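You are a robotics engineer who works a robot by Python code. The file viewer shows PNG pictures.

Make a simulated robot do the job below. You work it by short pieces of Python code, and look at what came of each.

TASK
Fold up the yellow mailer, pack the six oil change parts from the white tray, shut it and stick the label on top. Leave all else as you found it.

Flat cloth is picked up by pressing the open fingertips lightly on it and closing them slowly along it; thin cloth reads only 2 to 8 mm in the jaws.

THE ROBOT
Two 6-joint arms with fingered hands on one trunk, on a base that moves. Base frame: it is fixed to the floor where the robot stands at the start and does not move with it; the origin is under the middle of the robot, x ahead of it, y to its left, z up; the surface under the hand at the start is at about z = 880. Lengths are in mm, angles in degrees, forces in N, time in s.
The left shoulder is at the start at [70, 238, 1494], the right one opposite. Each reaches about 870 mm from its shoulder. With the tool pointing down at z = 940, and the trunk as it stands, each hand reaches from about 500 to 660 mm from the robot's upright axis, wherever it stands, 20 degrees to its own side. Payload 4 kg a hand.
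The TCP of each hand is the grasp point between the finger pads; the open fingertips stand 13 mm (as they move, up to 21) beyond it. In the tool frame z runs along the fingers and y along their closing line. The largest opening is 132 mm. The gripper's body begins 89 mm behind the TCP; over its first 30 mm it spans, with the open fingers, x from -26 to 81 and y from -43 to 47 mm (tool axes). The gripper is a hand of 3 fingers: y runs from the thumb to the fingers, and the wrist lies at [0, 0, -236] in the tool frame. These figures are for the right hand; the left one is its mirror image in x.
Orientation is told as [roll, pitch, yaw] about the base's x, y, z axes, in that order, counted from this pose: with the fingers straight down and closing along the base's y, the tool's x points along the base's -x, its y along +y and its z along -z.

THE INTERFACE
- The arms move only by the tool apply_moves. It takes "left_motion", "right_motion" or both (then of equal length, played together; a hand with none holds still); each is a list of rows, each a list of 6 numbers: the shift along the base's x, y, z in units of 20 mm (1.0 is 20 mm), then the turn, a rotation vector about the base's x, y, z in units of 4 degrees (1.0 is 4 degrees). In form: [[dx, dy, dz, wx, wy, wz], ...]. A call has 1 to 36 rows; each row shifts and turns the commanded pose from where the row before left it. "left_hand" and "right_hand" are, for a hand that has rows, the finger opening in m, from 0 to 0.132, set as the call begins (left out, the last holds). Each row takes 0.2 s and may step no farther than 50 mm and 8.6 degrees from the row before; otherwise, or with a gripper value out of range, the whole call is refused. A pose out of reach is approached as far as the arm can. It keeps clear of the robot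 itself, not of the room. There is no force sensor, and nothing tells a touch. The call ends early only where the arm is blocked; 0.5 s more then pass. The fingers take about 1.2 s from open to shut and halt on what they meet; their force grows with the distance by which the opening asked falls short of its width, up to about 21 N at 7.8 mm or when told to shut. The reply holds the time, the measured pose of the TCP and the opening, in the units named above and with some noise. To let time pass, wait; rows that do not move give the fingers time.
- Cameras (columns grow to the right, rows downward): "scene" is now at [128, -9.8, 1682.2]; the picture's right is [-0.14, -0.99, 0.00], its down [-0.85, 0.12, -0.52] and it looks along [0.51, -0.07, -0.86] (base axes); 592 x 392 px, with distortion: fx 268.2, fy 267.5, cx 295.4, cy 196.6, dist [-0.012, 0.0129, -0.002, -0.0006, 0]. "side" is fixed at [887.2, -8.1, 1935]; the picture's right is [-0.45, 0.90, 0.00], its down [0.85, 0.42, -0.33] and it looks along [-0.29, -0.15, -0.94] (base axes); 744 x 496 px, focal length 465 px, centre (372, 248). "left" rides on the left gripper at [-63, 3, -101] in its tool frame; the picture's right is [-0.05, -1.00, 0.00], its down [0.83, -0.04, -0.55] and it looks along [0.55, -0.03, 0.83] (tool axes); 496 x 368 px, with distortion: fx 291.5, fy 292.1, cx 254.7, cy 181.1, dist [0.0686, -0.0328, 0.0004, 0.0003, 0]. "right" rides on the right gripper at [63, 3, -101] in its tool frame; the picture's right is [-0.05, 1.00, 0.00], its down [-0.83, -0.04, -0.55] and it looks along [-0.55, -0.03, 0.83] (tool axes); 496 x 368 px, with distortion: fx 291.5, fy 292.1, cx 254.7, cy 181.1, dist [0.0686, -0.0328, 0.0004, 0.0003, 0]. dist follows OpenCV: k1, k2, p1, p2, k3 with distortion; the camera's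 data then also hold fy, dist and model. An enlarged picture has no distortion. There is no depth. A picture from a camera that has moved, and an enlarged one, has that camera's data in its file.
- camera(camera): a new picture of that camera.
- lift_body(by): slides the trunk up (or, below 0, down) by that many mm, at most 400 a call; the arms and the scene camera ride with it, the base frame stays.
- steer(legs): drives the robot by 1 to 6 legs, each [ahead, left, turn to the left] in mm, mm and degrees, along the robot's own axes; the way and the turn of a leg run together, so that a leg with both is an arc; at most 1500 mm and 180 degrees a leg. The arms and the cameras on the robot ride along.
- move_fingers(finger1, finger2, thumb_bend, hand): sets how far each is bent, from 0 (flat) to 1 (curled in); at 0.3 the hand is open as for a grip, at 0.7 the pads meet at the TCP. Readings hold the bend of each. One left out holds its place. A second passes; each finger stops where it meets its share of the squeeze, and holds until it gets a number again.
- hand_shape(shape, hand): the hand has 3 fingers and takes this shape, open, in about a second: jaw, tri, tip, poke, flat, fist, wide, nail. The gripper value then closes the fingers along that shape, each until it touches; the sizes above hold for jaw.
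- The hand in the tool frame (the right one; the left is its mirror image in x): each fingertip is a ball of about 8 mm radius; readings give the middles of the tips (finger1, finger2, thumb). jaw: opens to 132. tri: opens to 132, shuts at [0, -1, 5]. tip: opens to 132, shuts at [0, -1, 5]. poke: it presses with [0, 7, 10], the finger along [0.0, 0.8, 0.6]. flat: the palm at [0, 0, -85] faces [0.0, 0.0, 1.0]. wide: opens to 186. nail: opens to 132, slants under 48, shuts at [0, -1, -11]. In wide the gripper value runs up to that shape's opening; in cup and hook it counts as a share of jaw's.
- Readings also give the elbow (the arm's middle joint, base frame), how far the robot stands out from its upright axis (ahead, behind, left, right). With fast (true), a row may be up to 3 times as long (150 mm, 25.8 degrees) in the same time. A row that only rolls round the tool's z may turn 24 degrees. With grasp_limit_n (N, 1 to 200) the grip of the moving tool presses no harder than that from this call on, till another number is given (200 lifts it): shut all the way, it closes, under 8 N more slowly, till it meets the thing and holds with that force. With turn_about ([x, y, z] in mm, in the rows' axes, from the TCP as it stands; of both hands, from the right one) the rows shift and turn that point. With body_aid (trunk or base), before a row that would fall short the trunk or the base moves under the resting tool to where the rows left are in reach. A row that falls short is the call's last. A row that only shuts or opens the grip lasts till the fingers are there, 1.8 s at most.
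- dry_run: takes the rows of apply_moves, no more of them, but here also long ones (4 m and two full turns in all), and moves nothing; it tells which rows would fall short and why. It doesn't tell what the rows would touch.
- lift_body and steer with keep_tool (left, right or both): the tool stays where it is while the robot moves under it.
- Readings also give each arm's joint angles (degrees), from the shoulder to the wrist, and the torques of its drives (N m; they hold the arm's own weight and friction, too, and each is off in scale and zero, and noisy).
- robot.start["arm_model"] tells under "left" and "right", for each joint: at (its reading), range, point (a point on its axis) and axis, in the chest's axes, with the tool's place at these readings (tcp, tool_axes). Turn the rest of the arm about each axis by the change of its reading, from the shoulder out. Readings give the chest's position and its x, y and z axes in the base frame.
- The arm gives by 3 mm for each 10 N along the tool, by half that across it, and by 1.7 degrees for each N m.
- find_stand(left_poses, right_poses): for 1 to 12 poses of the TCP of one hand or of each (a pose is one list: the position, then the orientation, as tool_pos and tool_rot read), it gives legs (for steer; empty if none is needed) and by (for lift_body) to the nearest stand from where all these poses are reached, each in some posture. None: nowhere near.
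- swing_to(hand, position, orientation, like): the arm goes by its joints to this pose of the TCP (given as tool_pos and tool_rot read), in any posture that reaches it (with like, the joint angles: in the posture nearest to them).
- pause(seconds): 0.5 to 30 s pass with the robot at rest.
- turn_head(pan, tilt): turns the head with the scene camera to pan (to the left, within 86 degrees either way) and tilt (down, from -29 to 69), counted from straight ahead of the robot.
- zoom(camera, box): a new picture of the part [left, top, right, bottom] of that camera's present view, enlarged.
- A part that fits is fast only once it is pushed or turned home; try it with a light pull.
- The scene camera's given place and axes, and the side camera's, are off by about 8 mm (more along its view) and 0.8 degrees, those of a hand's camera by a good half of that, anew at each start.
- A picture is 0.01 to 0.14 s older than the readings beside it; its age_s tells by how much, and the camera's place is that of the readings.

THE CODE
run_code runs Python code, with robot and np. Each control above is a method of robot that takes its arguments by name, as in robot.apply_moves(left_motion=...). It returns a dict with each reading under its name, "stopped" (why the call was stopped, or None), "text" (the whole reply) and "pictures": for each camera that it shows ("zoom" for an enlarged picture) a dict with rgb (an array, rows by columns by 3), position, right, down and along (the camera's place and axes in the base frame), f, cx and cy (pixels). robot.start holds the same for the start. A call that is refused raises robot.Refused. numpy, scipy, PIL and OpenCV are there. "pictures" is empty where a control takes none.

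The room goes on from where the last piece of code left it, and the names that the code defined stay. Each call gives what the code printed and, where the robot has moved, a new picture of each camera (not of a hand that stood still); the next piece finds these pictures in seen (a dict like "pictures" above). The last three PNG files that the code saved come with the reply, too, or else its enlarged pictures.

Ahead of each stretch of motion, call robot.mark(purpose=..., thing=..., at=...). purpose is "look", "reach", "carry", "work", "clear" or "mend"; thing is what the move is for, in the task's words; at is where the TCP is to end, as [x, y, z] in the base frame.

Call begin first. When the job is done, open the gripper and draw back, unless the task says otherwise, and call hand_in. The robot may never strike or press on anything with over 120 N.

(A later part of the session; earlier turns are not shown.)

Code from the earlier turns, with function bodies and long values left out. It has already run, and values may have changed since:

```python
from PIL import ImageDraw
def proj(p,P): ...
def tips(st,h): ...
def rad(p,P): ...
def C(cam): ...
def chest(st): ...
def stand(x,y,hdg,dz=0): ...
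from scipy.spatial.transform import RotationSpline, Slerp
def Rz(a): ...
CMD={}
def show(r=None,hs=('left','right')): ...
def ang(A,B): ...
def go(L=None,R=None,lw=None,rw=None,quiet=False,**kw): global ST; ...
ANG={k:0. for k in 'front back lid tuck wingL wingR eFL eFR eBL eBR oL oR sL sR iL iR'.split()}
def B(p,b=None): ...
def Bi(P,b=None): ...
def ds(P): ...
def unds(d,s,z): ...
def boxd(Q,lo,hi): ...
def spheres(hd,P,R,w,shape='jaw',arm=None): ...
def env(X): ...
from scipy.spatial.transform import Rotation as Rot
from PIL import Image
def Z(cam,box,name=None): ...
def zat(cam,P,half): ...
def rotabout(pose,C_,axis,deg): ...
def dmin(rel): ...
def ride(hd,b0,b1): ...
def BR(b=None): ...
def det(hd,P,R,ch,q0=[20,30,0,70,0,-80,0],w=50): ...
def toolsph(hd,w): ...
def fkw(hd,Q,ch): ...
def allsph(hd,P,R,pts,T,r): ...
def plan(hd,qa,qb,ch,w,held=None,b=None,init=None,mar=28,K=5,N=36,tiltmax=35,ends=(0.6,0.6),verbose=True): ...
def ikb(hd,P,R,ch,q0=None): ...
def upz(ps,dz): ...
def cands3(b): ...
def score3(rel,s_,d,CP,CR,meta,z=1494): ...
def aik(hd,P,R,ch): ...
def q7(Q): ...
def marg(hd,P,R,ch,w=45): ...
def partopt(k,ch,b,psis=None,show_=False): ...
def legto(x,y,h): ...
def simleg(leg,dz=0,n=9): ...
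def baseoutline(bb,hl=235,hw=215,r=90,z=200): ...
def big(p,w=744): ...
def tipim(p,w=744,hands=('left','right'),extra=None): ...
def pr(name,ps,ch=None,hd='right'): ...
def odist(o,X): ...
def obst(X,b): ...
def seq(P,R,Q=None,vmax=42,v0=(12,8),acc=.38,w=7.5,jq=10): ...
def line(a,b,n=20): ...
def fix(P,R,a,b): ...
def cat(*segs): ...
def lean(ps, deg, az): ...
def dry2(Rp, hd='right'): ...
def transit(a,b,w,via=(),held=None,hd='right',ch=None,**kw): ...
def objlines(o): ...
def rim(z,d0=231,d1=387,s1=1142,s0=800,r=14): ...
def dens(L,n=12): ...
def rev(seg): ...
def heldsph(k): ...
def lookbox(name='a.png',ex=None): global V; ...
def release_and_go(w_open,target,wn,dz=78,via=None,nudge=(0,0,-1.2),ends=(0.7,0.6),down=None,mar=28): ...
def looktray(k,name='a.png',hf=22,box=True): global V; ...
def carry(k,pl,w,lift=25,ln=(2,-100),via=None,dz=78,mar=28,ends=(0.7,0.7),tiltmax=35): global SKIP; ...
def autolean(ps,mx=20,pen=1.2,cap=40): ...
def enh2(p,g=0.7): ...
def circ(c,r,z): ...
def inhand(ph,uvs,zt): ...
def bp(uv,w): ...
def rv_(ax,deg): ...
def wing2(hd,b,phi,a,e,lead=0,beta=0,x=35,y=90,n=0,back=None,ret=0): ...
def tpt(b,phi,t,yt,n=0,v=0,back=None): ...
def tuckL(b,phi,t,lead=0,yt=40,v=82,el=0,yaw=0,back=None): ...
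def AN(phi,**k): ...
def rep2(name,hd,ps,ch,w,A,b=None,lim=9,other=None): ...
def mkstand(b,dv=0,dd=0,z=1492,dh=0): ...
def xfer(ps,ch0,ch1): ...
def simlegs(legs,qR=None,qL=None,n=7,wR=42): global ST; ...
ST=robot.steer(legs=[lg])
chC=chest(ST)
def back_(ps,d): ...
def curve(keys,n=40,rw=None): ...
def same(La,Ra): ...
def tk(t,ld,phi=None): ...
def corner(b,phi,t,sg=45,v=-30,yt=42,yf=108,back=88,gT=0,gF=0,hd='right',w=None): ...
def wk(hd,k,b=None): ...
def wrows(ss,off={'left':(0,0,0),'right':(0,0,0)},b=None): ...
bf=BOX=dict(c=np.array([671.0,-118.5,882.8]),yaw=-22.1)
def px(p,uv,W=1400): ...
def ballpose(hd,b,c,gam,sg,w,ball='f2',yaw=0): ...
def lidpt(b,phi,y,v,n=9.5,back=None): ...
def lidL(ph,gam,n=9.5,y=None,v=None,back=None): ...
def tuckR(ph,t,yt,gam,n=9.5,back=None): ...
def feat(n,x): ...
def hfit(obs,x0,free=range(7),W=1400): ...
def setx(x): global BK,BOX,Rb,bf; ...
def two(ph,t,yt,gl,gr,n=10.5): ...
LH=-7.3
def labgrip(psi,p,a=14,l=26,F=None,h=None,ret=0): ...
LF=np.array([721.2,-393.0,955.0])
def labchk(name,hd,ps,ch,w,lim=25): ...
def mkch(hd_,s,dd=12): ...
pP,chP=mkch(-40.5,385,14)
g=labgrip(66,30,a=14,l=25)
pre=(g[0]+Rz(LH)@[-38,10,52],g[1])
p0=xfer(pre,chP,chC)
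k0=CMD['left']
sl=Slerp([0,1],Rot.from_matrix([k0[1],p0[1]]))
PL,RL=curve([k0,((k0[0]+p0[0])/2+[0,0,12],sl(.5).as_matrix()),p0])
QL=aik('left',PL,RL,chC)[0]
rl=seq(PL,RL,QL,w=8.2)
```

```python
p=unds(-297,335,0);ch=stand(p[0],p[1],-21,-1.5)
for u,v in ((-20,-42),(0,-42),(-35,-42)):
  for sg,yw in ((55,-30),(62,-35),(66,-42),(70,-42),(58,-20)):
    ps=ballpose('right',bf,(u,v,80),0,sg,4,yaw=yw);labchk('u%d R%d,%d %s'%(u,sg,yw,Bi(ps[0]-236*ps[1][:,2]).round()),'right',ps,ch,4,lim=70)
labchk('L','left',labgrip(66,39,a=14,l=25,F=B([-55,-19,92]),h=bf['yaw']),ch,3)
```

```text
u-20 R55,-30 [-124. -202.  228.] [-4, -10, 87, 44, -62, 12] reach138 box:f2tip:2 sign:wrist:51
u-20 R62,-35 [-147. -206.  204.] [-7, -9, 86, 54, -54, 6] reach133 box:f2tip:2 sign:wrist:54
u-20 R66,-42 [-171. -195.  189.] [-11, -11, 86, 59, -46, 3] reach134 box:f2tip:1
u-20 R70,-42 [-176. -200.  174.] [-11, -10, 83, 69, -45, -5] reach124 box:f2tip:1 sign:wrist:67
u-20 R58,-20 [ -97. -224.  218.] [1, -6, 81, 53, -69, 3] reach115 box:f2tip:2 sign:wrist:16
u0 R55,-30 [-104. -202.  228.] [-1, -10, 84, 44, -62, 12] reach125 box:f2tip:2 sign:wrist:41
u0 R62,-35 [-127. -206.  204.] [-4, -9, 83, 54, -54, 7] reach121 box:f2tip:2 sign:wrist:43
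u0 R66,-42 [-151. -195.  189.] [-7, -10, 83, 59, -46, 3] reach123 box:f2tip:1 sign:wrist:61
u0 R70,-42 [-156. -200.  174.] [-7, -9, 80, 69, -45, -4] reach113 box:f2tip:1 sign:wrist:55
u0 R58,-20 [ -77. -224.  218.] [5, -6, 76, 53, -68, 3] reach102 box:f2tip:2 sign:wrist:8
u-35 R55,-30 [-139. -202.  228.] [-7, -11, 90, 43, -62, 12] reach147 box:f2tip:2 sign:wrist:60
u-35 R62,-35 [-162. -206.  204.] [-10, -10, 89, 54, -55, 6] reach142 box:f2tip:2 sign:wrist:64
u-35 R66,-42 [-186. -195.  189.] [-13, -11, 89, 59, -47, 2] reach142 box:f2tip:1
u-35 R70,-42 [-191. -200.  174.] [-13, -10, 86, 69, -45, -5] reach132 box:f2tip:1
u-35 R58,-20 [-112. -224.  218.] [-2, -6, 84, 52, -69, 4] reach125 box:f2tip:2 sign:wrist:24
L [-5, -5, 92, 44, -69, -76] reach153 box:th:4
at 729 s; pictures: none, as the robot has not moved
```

```python
g=labgrip(68,30,a=14,l=25);pre=(g[0]+Rz(LH)@[-38,10,52],g[1]);p0=xfer(pre,chP,chC)
k0=CMD['left'];sl=Slerp([0,1],Rot.from_matrix([k0[1],p0[1]]))
PL,RL=curve([k0,((k0[0]+p0[0])/2+[0,0,12],sl(.5).as_matrix()),p0]);QL=aik('left',PL,RL,chC)[0];rl=seq(PL,RL,QL,w=8.2)
robot.mark(purpose='reach',thing='label',at=pre[0].round().tolist())
ok=go(L=rl,lw=26)
if ok:
    b0_=list(ST['robot x, y, heading']);ST=robot.steer(legs=[legto(pP[0],pP[1],-40.5)]);print(ST['stopped'])
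    for hd in CMD: ride(hd,b0_,ST['robot x, y, heading'])
    show(ST);print(ds(np.r_[ST['robot x, y, heading'][:2],0]),Rz(-LH)@(CMD['left'][0]-pre[0]))
def drawlab(p,s,F=None,R=None,tipsh=True):
    F=LF if F is None else F;R=Rz(LH) if R is None else R
    I=Image.fromarray(p['rgb']).resize((int(p['rgb'].shape[1]*s),int(p['rgb'].shape[0]*s)),Image.BICUBIC);D=ImageDraw.Draw(I)
    c=np.array([(0,38,0),(0,-38,0),(114,-38,0),(114,38,0),(0,38,0)],float);c=np.concatenate([np.linspace(a_,b2,8) for a_,b2 in zip(c,c[1:])])
    D.line([tuple((proj(p,F+R@x)+.5)*s) for x in c],fill=(255,0,60))
    if tipsh:
        for P in np.vstack([tips(ST,'left'),tips(ST,'right')]):
            if (P-p['position'])@p['along']>20:
                u,v=(proj(p,P)+.5)*s;r=rad(p,P)*s;D.ellipse([u-r,v-r,u+r,v+r],outline=(0,255,255))
    return I
PLc=C('left');drawlab(PLc,2.5).save('a.png')
```

```text
t 732.5 stopped None base [204.9, 59.8, -22.7] chest z 1492.7
left [ 830.  -103.6 1009.8] err [1.8 1.2 0.1] [0.1 0.3 0. ] w 25.5 q [ 10.5  -4.   74.9  43.2 -41.  -57.6] 
    tq [9.25, -1.24, 6.85, 0.27, 0.47, 0.08] tips [[-12.2, 22.0, 5.3], [11.5, 21.2, 6.6], [0.1, -20.6, 4.3]]
None
t 734.5 stopped None base [156.1, 0.3, -40.4] chest z 1493.1
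left [ 700.8 -345.8 1008.9] err [ 0.9  0.2 -0.8] [0.2 0.4 0.1] w 25.5 q [ 10.5  -4.   74.9  43.2 -41.  -57.6] 
    tq [10.14, -0.78, 6.67, 0.42, 0.54, 0.05] tips [[-12.2, 22.0, 5.3], [11.5, 21.2, 6.6], [0.1, -20.6, 4.3]]
right [ 415.6 -290.4 1052.1] err [ 2.6 -4.1 -0.9] [ 0.  -0.1  0.2] w 21.7 q [-13.3   0.7 111.5  53.9 -84.7 -10.9] 
    tq [5.72, -0.87, 6.75, 0.64, 0.17, -0.05] tips [[12.3, 19.3, 5.6], [-11.9, 19.1, 5.3], [-0.1, -20.2, 4.1]]
[-316.9  381.1    0. ] [-1.8  5.5 -0. ]
at 735 s; pictures: scene, right, left, side, a.png
```

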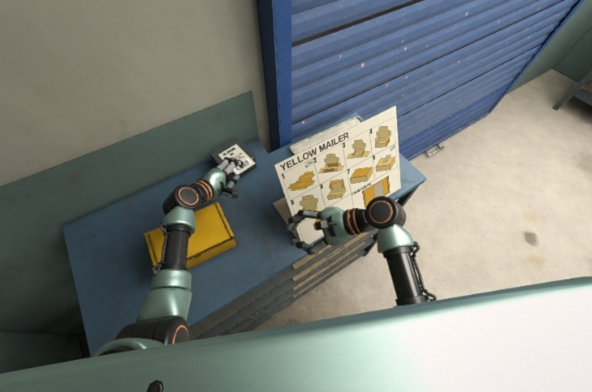

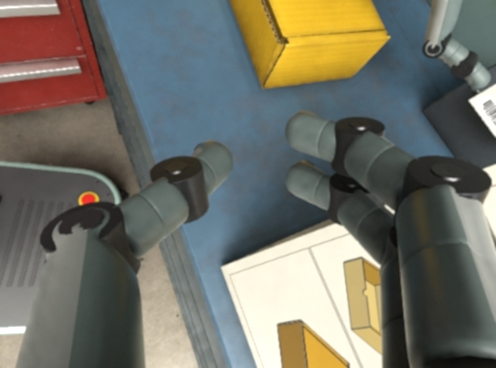

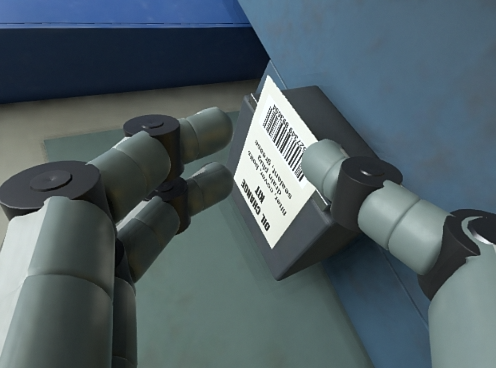

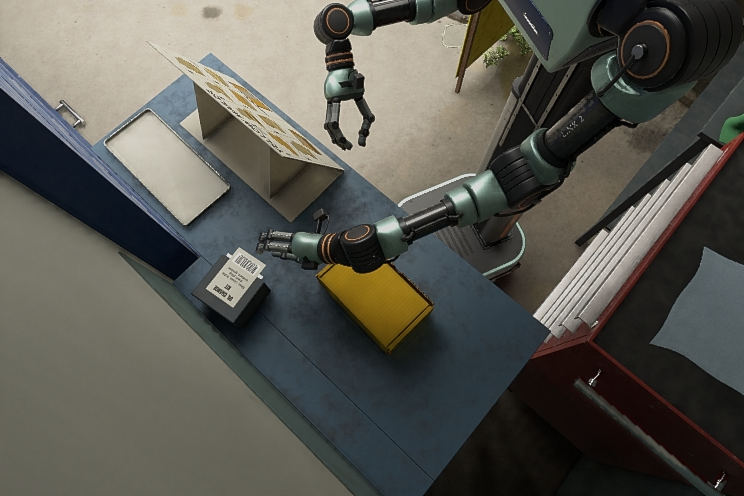

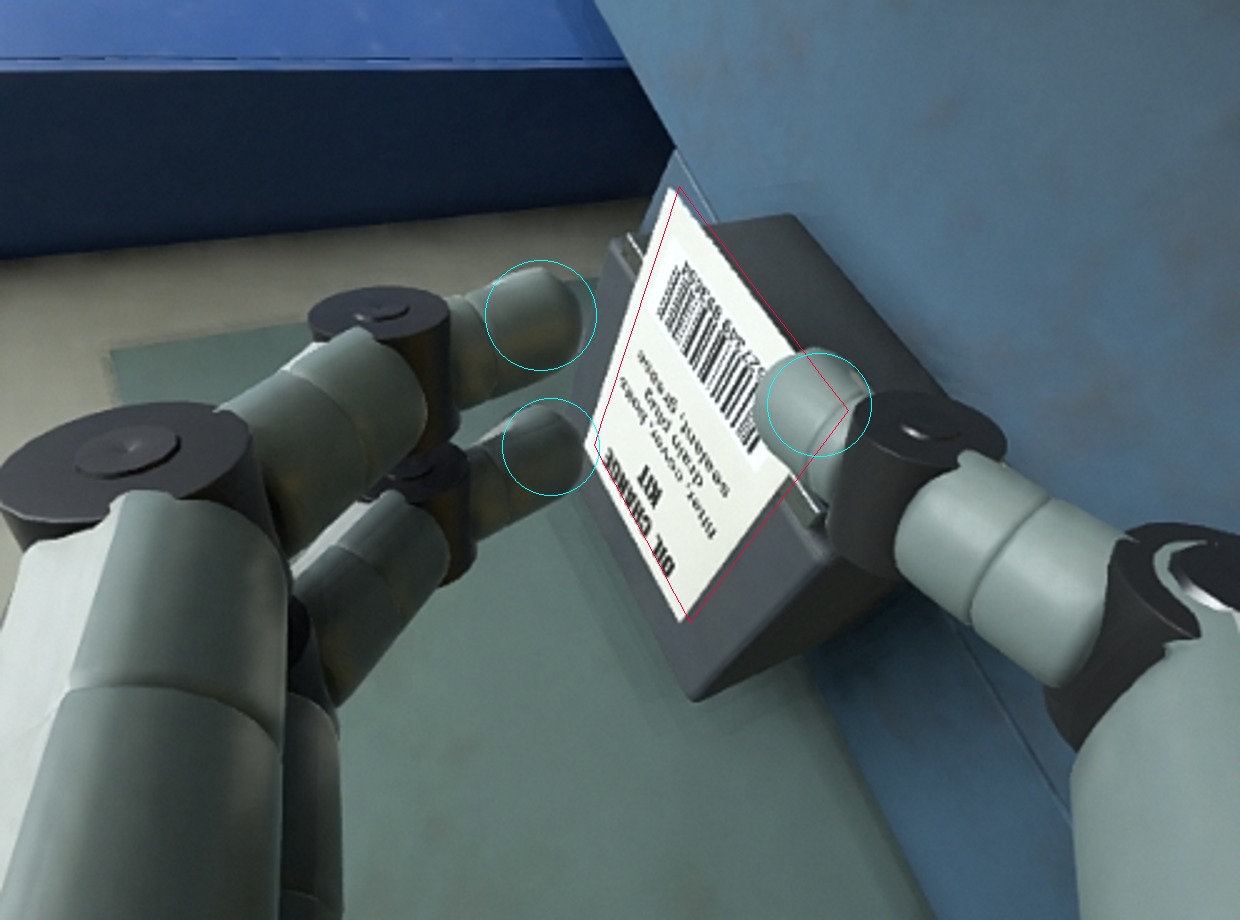

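```python
chP=chest(ST);g=labgrip(68,30,a=14.5,l=25);g1=(g[0]-[1.8,.6,-.5],g[1]);RL_=Rz(LH)
k0=CMD['left']
PL,RL=curve([k0,(g1[0]+RL_@[-37,11,22],g[1]),(g1[0]+RL_@[-26,6,3],g[1]),g1]);QL=aik('left',PL,RL,chP)[0];rl=seq(PL,RL,QL,v0=(10,4),vmax=16,acc=.3)
for ps in rl: labchk(str((RL_.T@(ps[0]-g[0])).round()),'left',ps,chP,26,lim=22)
robot.mark(purpose='reach',thing='label',at=g1[0].round().tolist())
go(L=rl)
print([(RL_.T@(p-LF)).round(1) for p in tips(ST,'left')])
drawlab(C('left'),2.5).save('a.png');z=zat('side',LF+[20,10,0],42);drawlab(z,1.8).save('b.png')
```

```text
[-40.  14.  41.] [12, -4, 71, 46, -39, -61] reach86 
[-39.  11.  28.] [13, -4, 67, 48, -37, -65] reach75 
[-36.   8.  14.] [15, -4, 62, 52, -34, -69] reach62 label:thtip:18
[-28.   5.   4.] [17, -4, 56, 56, -33, -73] reach50 label:f2tip:15 box:palm:20
[-19.   3.   2.] [20, -3, 52, 59, -32, -76] reach42 label:thtip:10 bar:f2tip:17 disp:f2tip:20 box:palm:18
[-12.   1.   1.] [21, -3, 50, 60, -32, -77] reach36 label:thtip:9 bar:f2tip:14 disp:f2tip:14 box:palm:18
[-6. -0.  1.] [23, -3, 47, 62, -31, -79] reach32 label:thtip:9 bar:f2tip:13 disp:f2tip:10 box:palm:18
[-2. -1.  0.] [24, -3, 46, 63, -31, -80] reach29 label:thtip:9 bar:thtip:12 disp:f2tip:8 box:palm:19
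t 736.7 stopped None base [156.1, 0.3, -40.4] chest z 1492.2
left [ 738.4 -365.   956.9] err [ 2.4  2.1 -1.3] [0.3 0.4 0.1] w 25.5 q [ 23.   -2.3  47.8  61.1 -32.  -77.5] 
    tq [11.94, 0.12, 6.49, 0.35, 0.16, 0.13] tips [[-12.2, 22.0, 5.3], [11.5, 21.2, 6.6], [0.1, -20.6, 4.3]]
[array([ 8.2, 10.9, 18.3]), array([30.4, 19.1, 16.8]), array([ 11. ,  36.2, -18. ])]
at 737 s; pictures: scene, left, side, a.png, b.png
```

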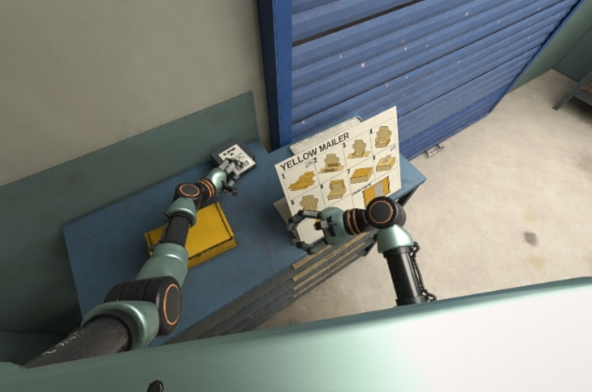

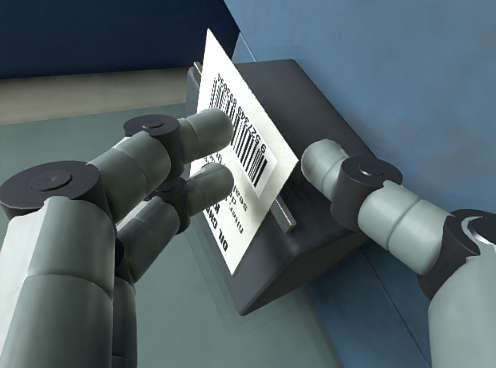

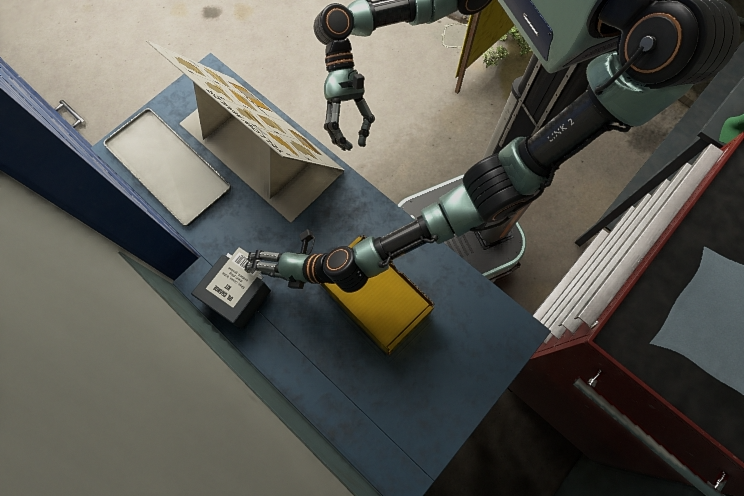

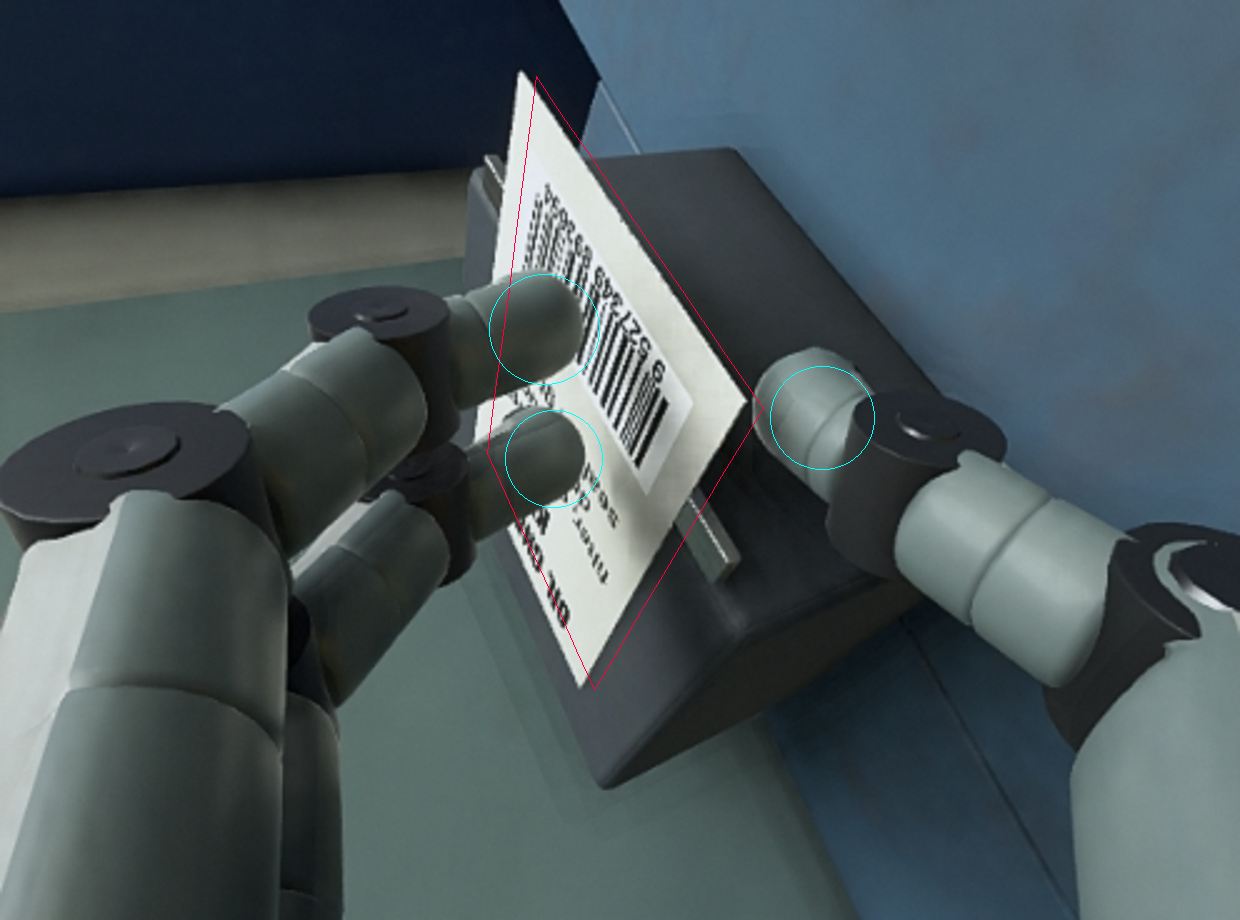

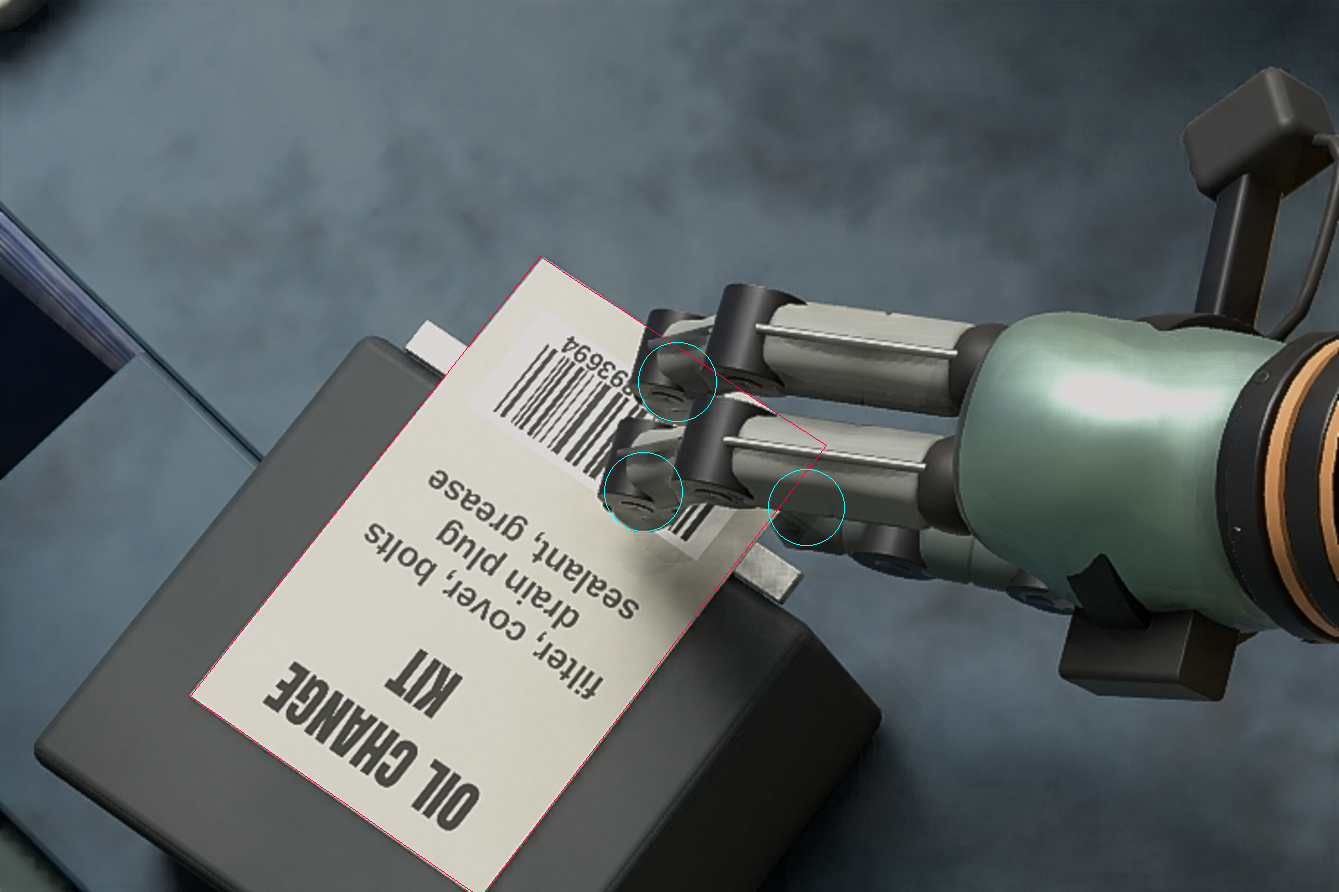

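```python
g2=(g1[0]+RL_@[-.5,-2.5,0],g1[1])
robot.mark(purpose='reach',thing='label',at=g2[0].round().tolist())
go(L=[g2,g2],lw=0,grasp_limit_n=10)
print([(RL_.T@(p-LF)).round(1) for p in tips(ST,'left')])
drawlab(C('left'),2.5).save('a.png');z=zat('side',LF+[20,10,0],42);drawlab(z,1.8).save('b.png')
```

```text
t 737.6 stopped None base [156.1, 0.3, -40.4] chest z 1492.2
left [ 737.2 -369.5  957.3] err [ 2.   0.  -0.9] [0.3 0.4 0.1] w 5.7 q [ 23.3  -2.6  47.4  60.8 -31.8 -77.4] 
    tq [11.86, -0.2, 6.46, 0.33, 0.11, 0.03] tips [[-11.7, 11.5, 4.6], [11.8, 9.6, 6.8], [0.0, -11.9, 3.8]]
[array([ 5.8, 11.9, 10. ]), array([27.9, 19.9,  7.1]), array([11.8, 27.9, -9.9])]
at 738 s; pictures: scene, left, side, a.png, b.png
```

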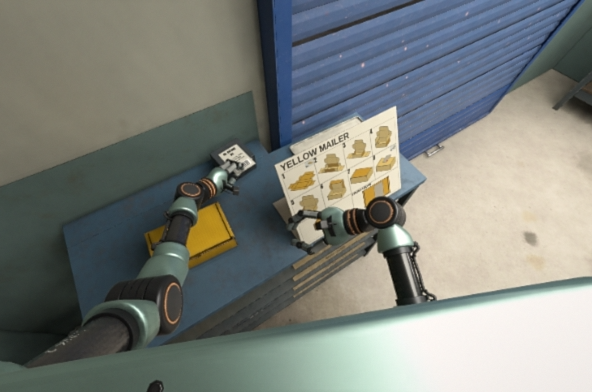

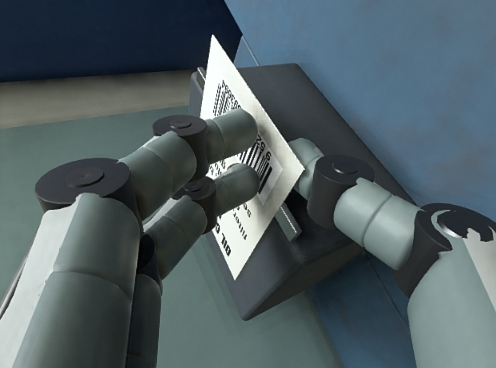

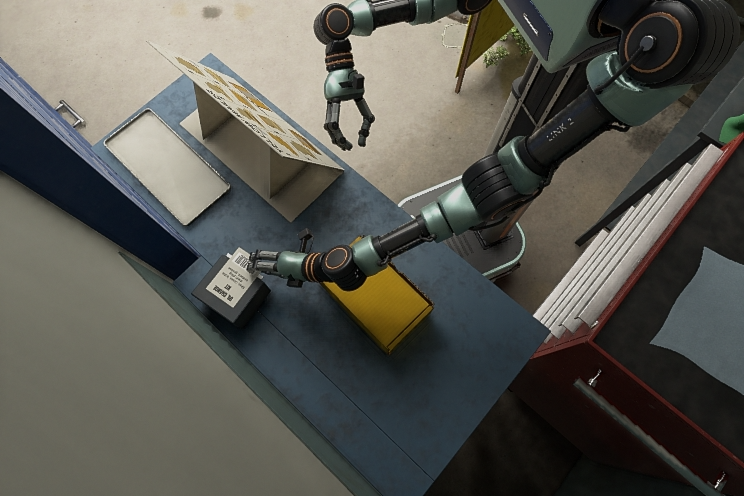

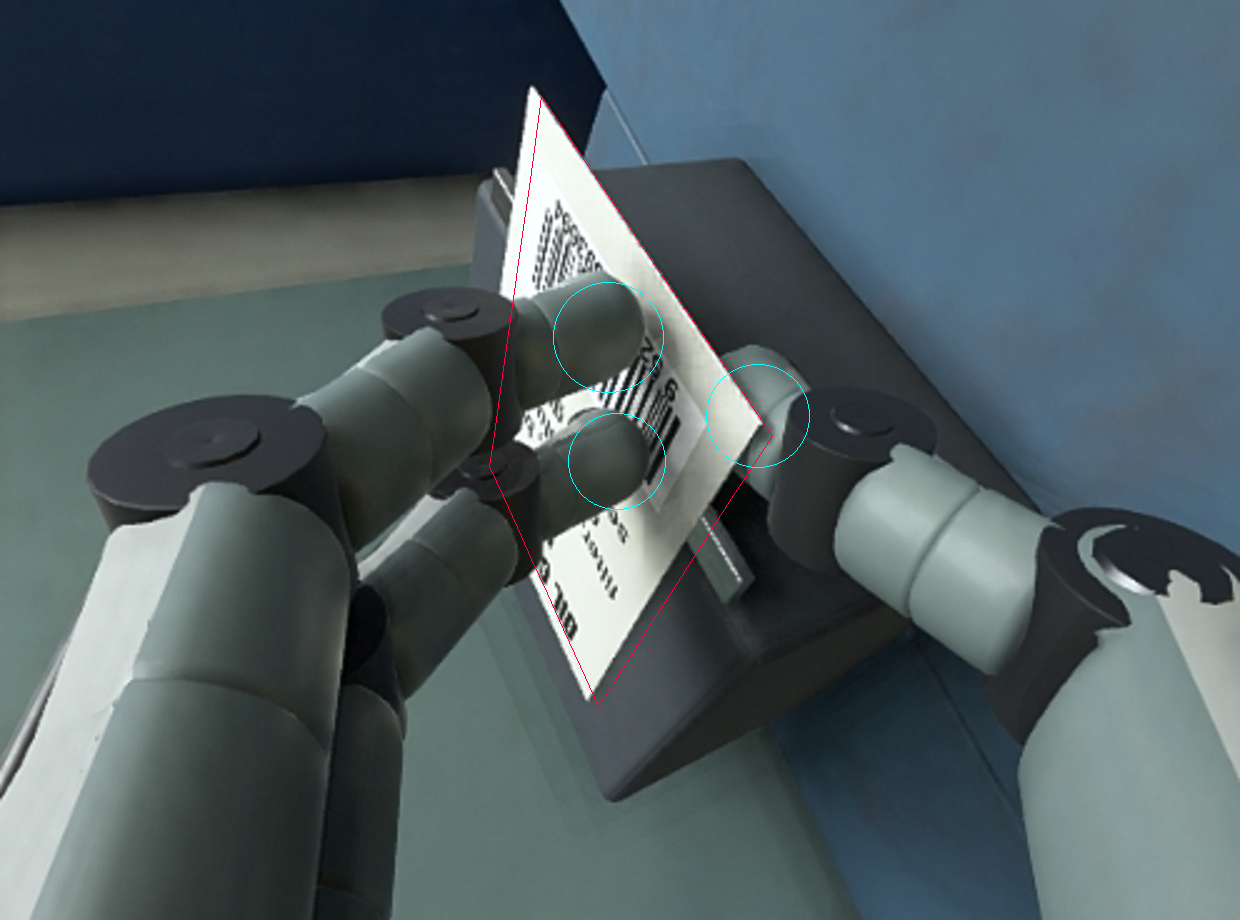

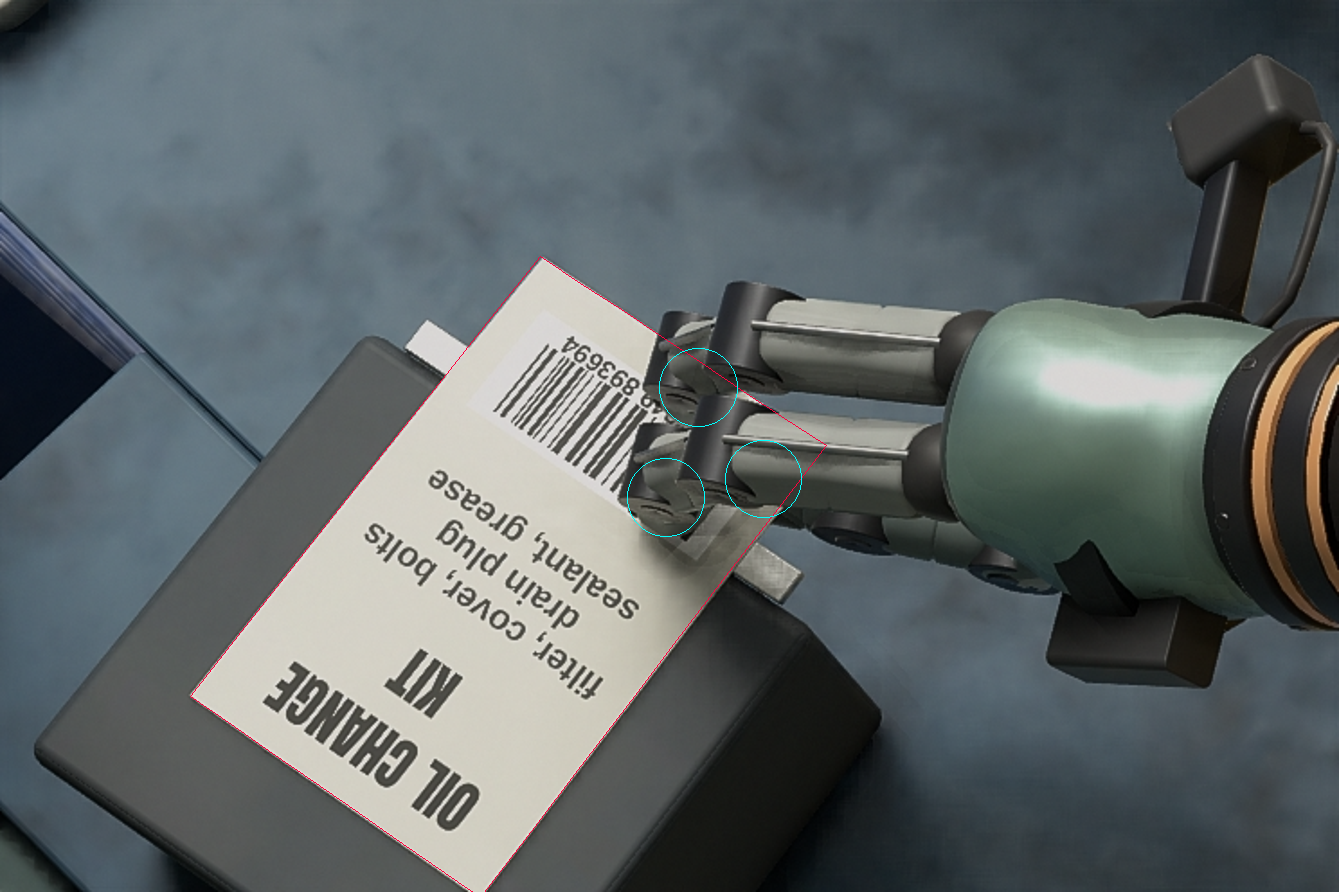

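```python
r=robot.camera(camera='left');print([k for k in r.keys()][:8]);print(r.get('left_width'),r.get('left_fingertips'),r.get('time_s'));print(r['text'][:600])
z=Z('left',[200,100,360,220]);Image.fromarray(z['rgb']).resize((1240,930),Image.BICUBIC).save('a.png')
```

```text
['stopped', 'text', 'taken', 'pictures']
None None None
taken
at 738 s; pictures: a.png
```

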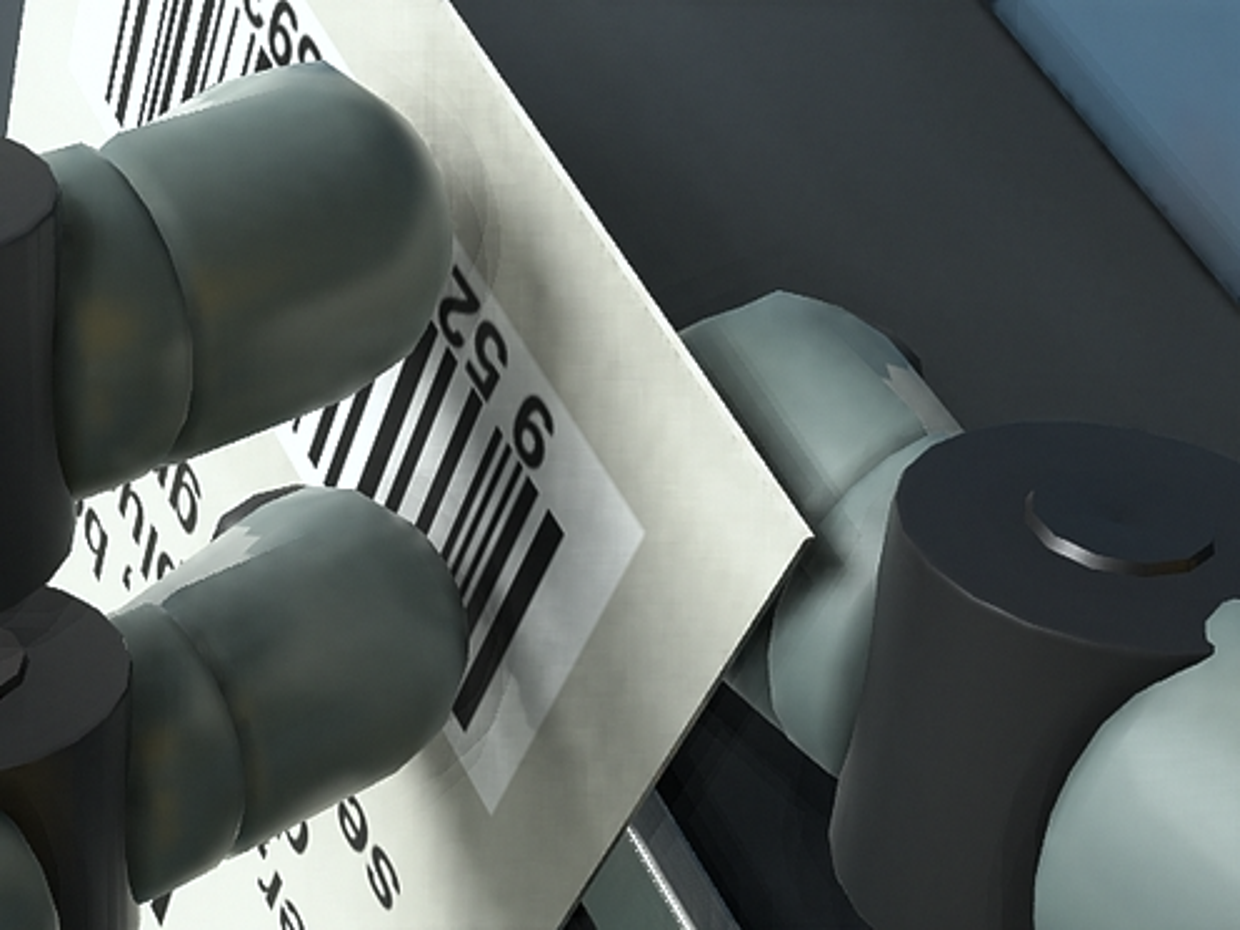

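```python
def piv(ps,dp,d):
    # pitch the hand by dp (nose up >0) about the pinch point, then shift by d (label frame)
    c=ps[0]+ps[1]@[0,-.5,4.5];P,R=rotabout(ps,c,ps[1][:,0],-dp);return (P+RL_@np.array(d,float),R)
print(np.degrees(np.arcsin(piv(g2,5,(0,0,0))[1][2,2])))
rl=[g2]+[piv(g2,dp,d) for dp,d in ((.5,(-2,0,.5)),(1.5,(-6,0,1.5)),(3,(-11,0,3)),(4.5,(-17,0,5)))]
robot.mark(purpose='carry',thing='label',at=rl[-1][0].round().tolist())
go(L=rl)
print([(RL_.T@(p-LF)).round(1) for p in tips(ST,'left')])
drawlab(C('left'),2.5).save('a.png');z=zat('side',LF+[20,10,0],42);drawlab(z,1.8).save('b.png')
```

```text
-24.999999999999993
t 739.2 stopped None base [156.0, 0.4, -40.4] chest z 1492.5
left [ 719.2 -366.3  962.4] err [ 0.9  0.9 -0.5] [0.4 0.4 0.3] w 0.0 q [ 19.2  -3.2  51.2  68.8 -30.7 -84.7] 
    tq [10.7, -0.53, 5.97, 0.16, 0.48, 0.11] tips [[-12.1, 6.1, 4.4], [11.8, 6.1, 6.0], [0.5, -7.3, 2.9]]
[array([-14. ,  15.5,  11. ]), array([ 8.6, 23.2, 10.2]), array([-5.2, 27. , -0.4])]
at 739 s; pictures: scene, left, side, a.png, b.png
```

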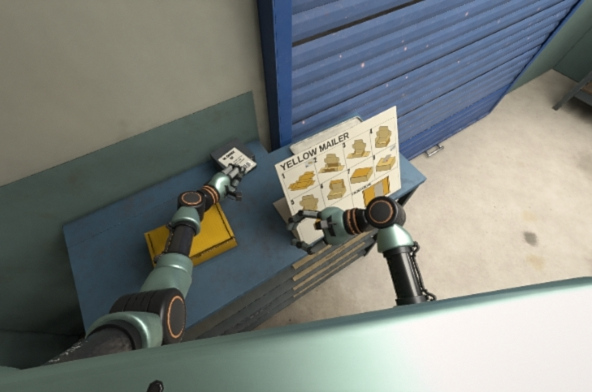

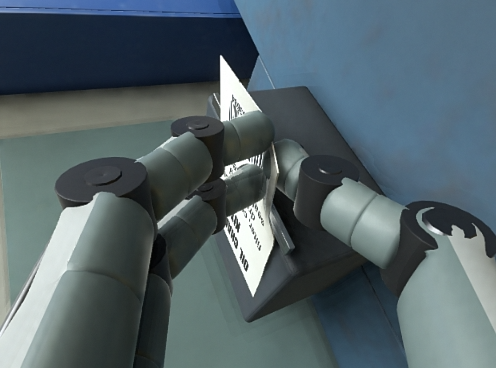

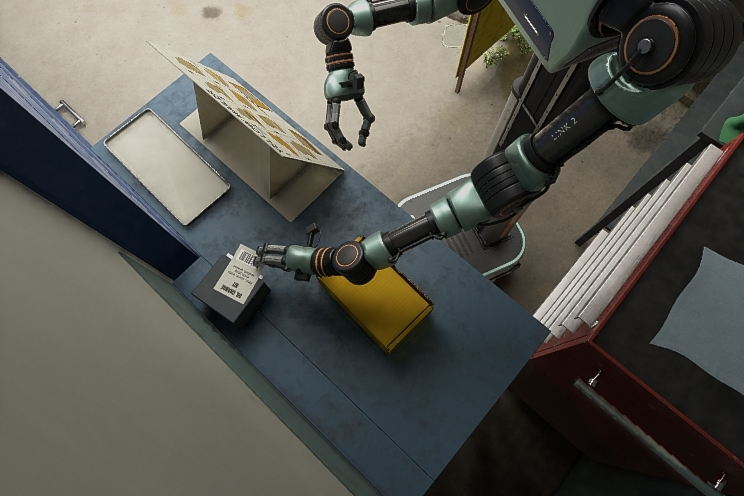

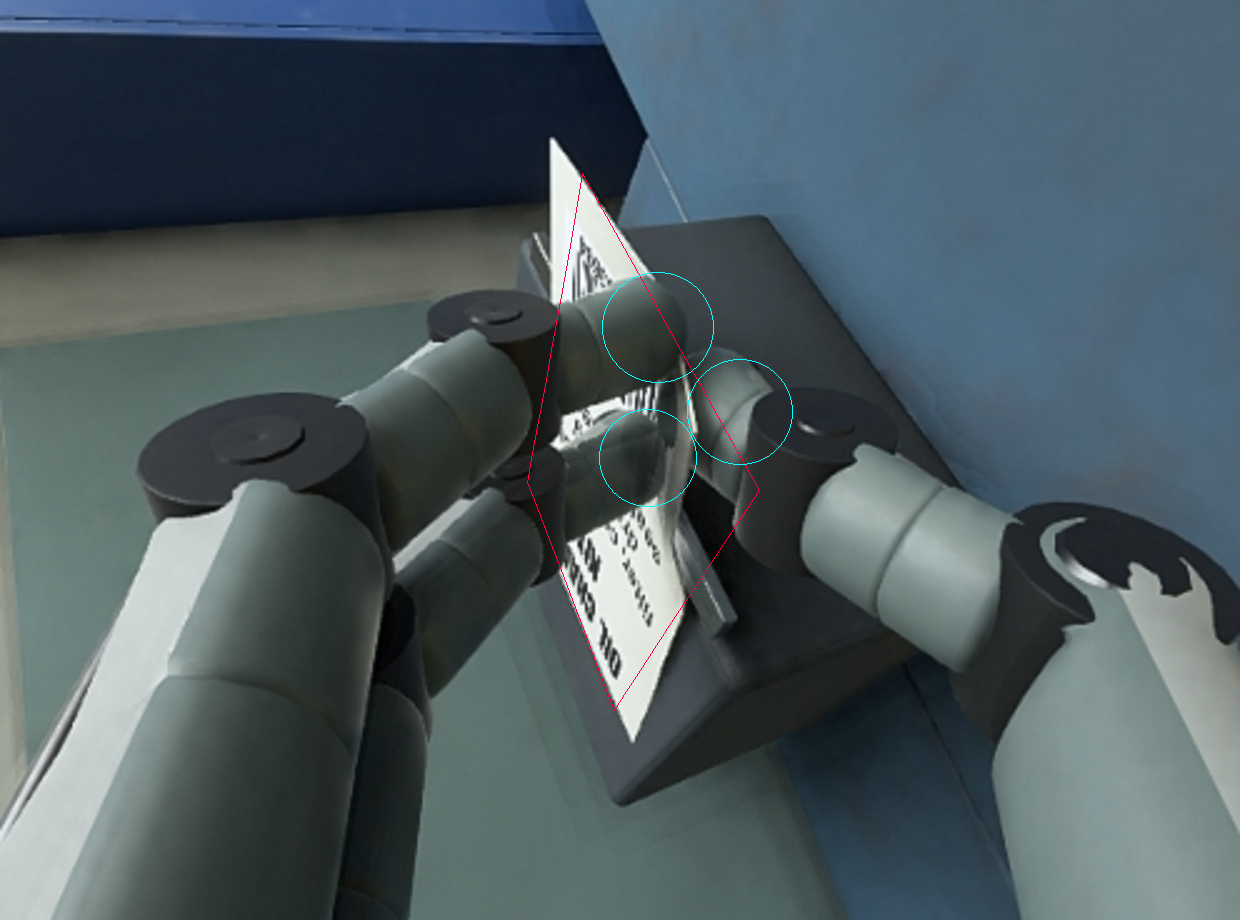

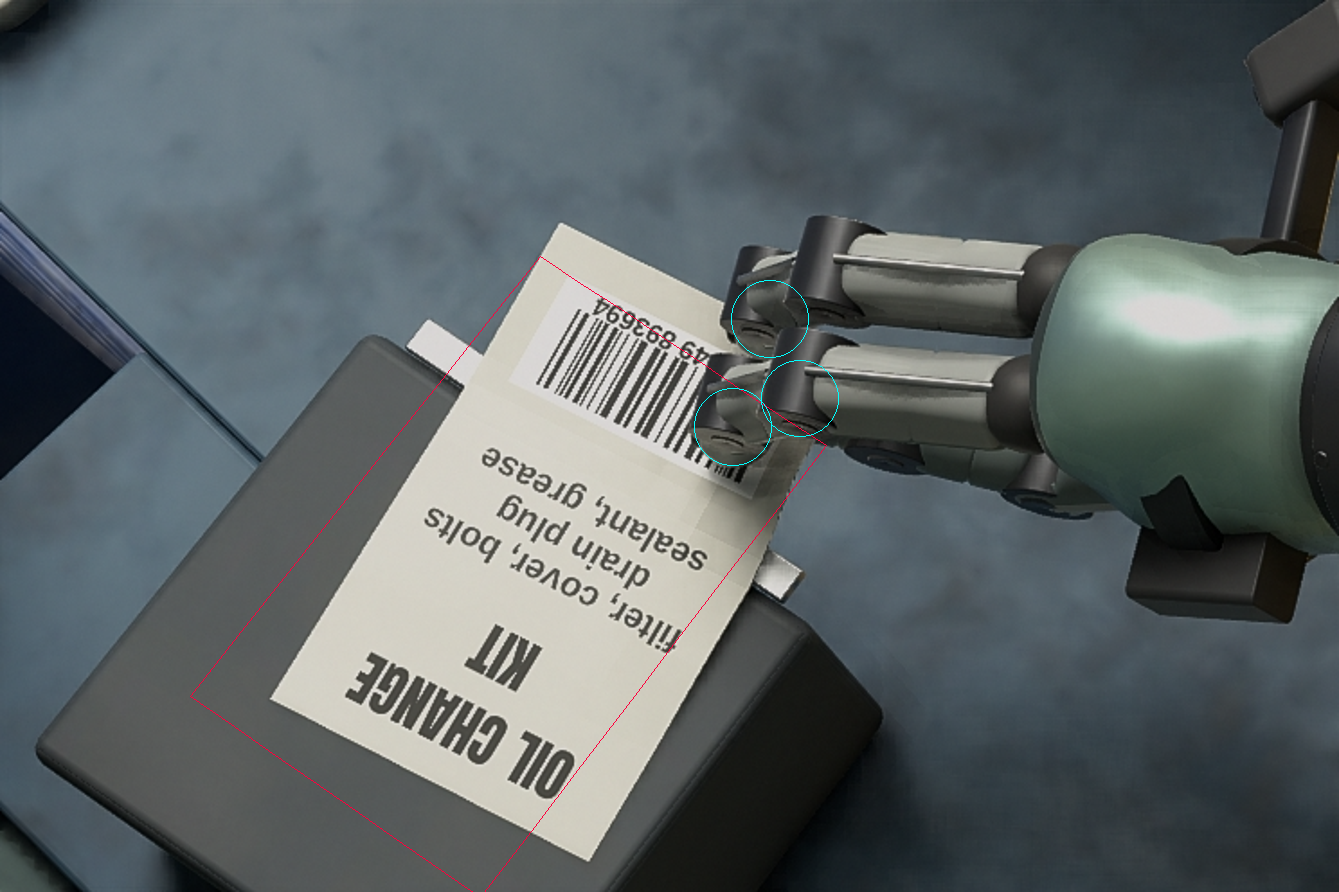

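```python
ks=[(6,(-24,0,9)),(8.5,(-33,1,17)),(11,(-42,2,28)),(13.5,(-49,4,41)),(15.5,(-54,6,53)),(17,(-57,7,62))]
rl=[piv(g2,dp,d) for dp,d in ks]
for ps in rl: labchk(str((RL_.T@(ps[0]-g[0])).round()),'left',ps,chP,2,lim=40)
robot.mark(purpose='carry',thing='label',at=rl[-1][0].round().tolist())
go(L=rl)
cen=CMD['left'][0]+RL_@[45,-25,-15]
T1=zat('side',cen,48);T2=zat('scene',cen,30);T3=C('left');T4=C('right')
Image.fromarray(T1['rgb']).resize((1400,933),Image.BICUBIC).save('a.png');Image.fromarray(T2['rgb']).resize((1400,int(1400*T2['rgb'].shape[0]/T2['rgb'].shape[1])),Image.BICUBIC).save('b.png');Image.fromarray(T3['rgb']).resize((1400,1039),Image.BICUBIC).save('c.png')
```

```text
[-26.  -3.   9.] [18, -4, 51, 73, -30, -89] reach40 label:thtip:5 bar:f2tip:23 disp:f2tip:28 box:palm:16
[-35.  -2.  17.] [16, -4, 55, 77, -31, -92] reach46 label:thtip:16 bar:f2tip:35 box:palm:19
[-44.  -1.  28.] [13, -4, 59, 79, -31, -94] reach55 label:thtip:29 box:palm:24
[-51.   1.  41.] [11, -4, 62, 82, -31, -96] reach63 box:palm:32
[-56.   3.  52.] [9, -5, 65, 83, -32, -97] reach71 box:palm:39
[-59.   4.  61.] [8, -5, 67, 85, -32, -97] reach76 
t 740.9 stopped None base [156.1, 0.3, -40.4] chest z 1492.7
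left [ 682.3 -354.1 1018.9] err [ 2.9  0.6 -0.1] [ 0.3  0.2 -0. ] w 0.0 q [  7.3  -4.2  68.6  83.1 -32.5 -95.4] 
    tq [9.03, -0.12, 6.49, 0.57, -0.1, 0.08] tips [[-12.1, 6.1, 4.4], [12.1, 4.9, 4.7], [0.5, -7.3, 2.9]]
at 741 s; pictures: scene, left, side, a.png, b.png, c.png
```

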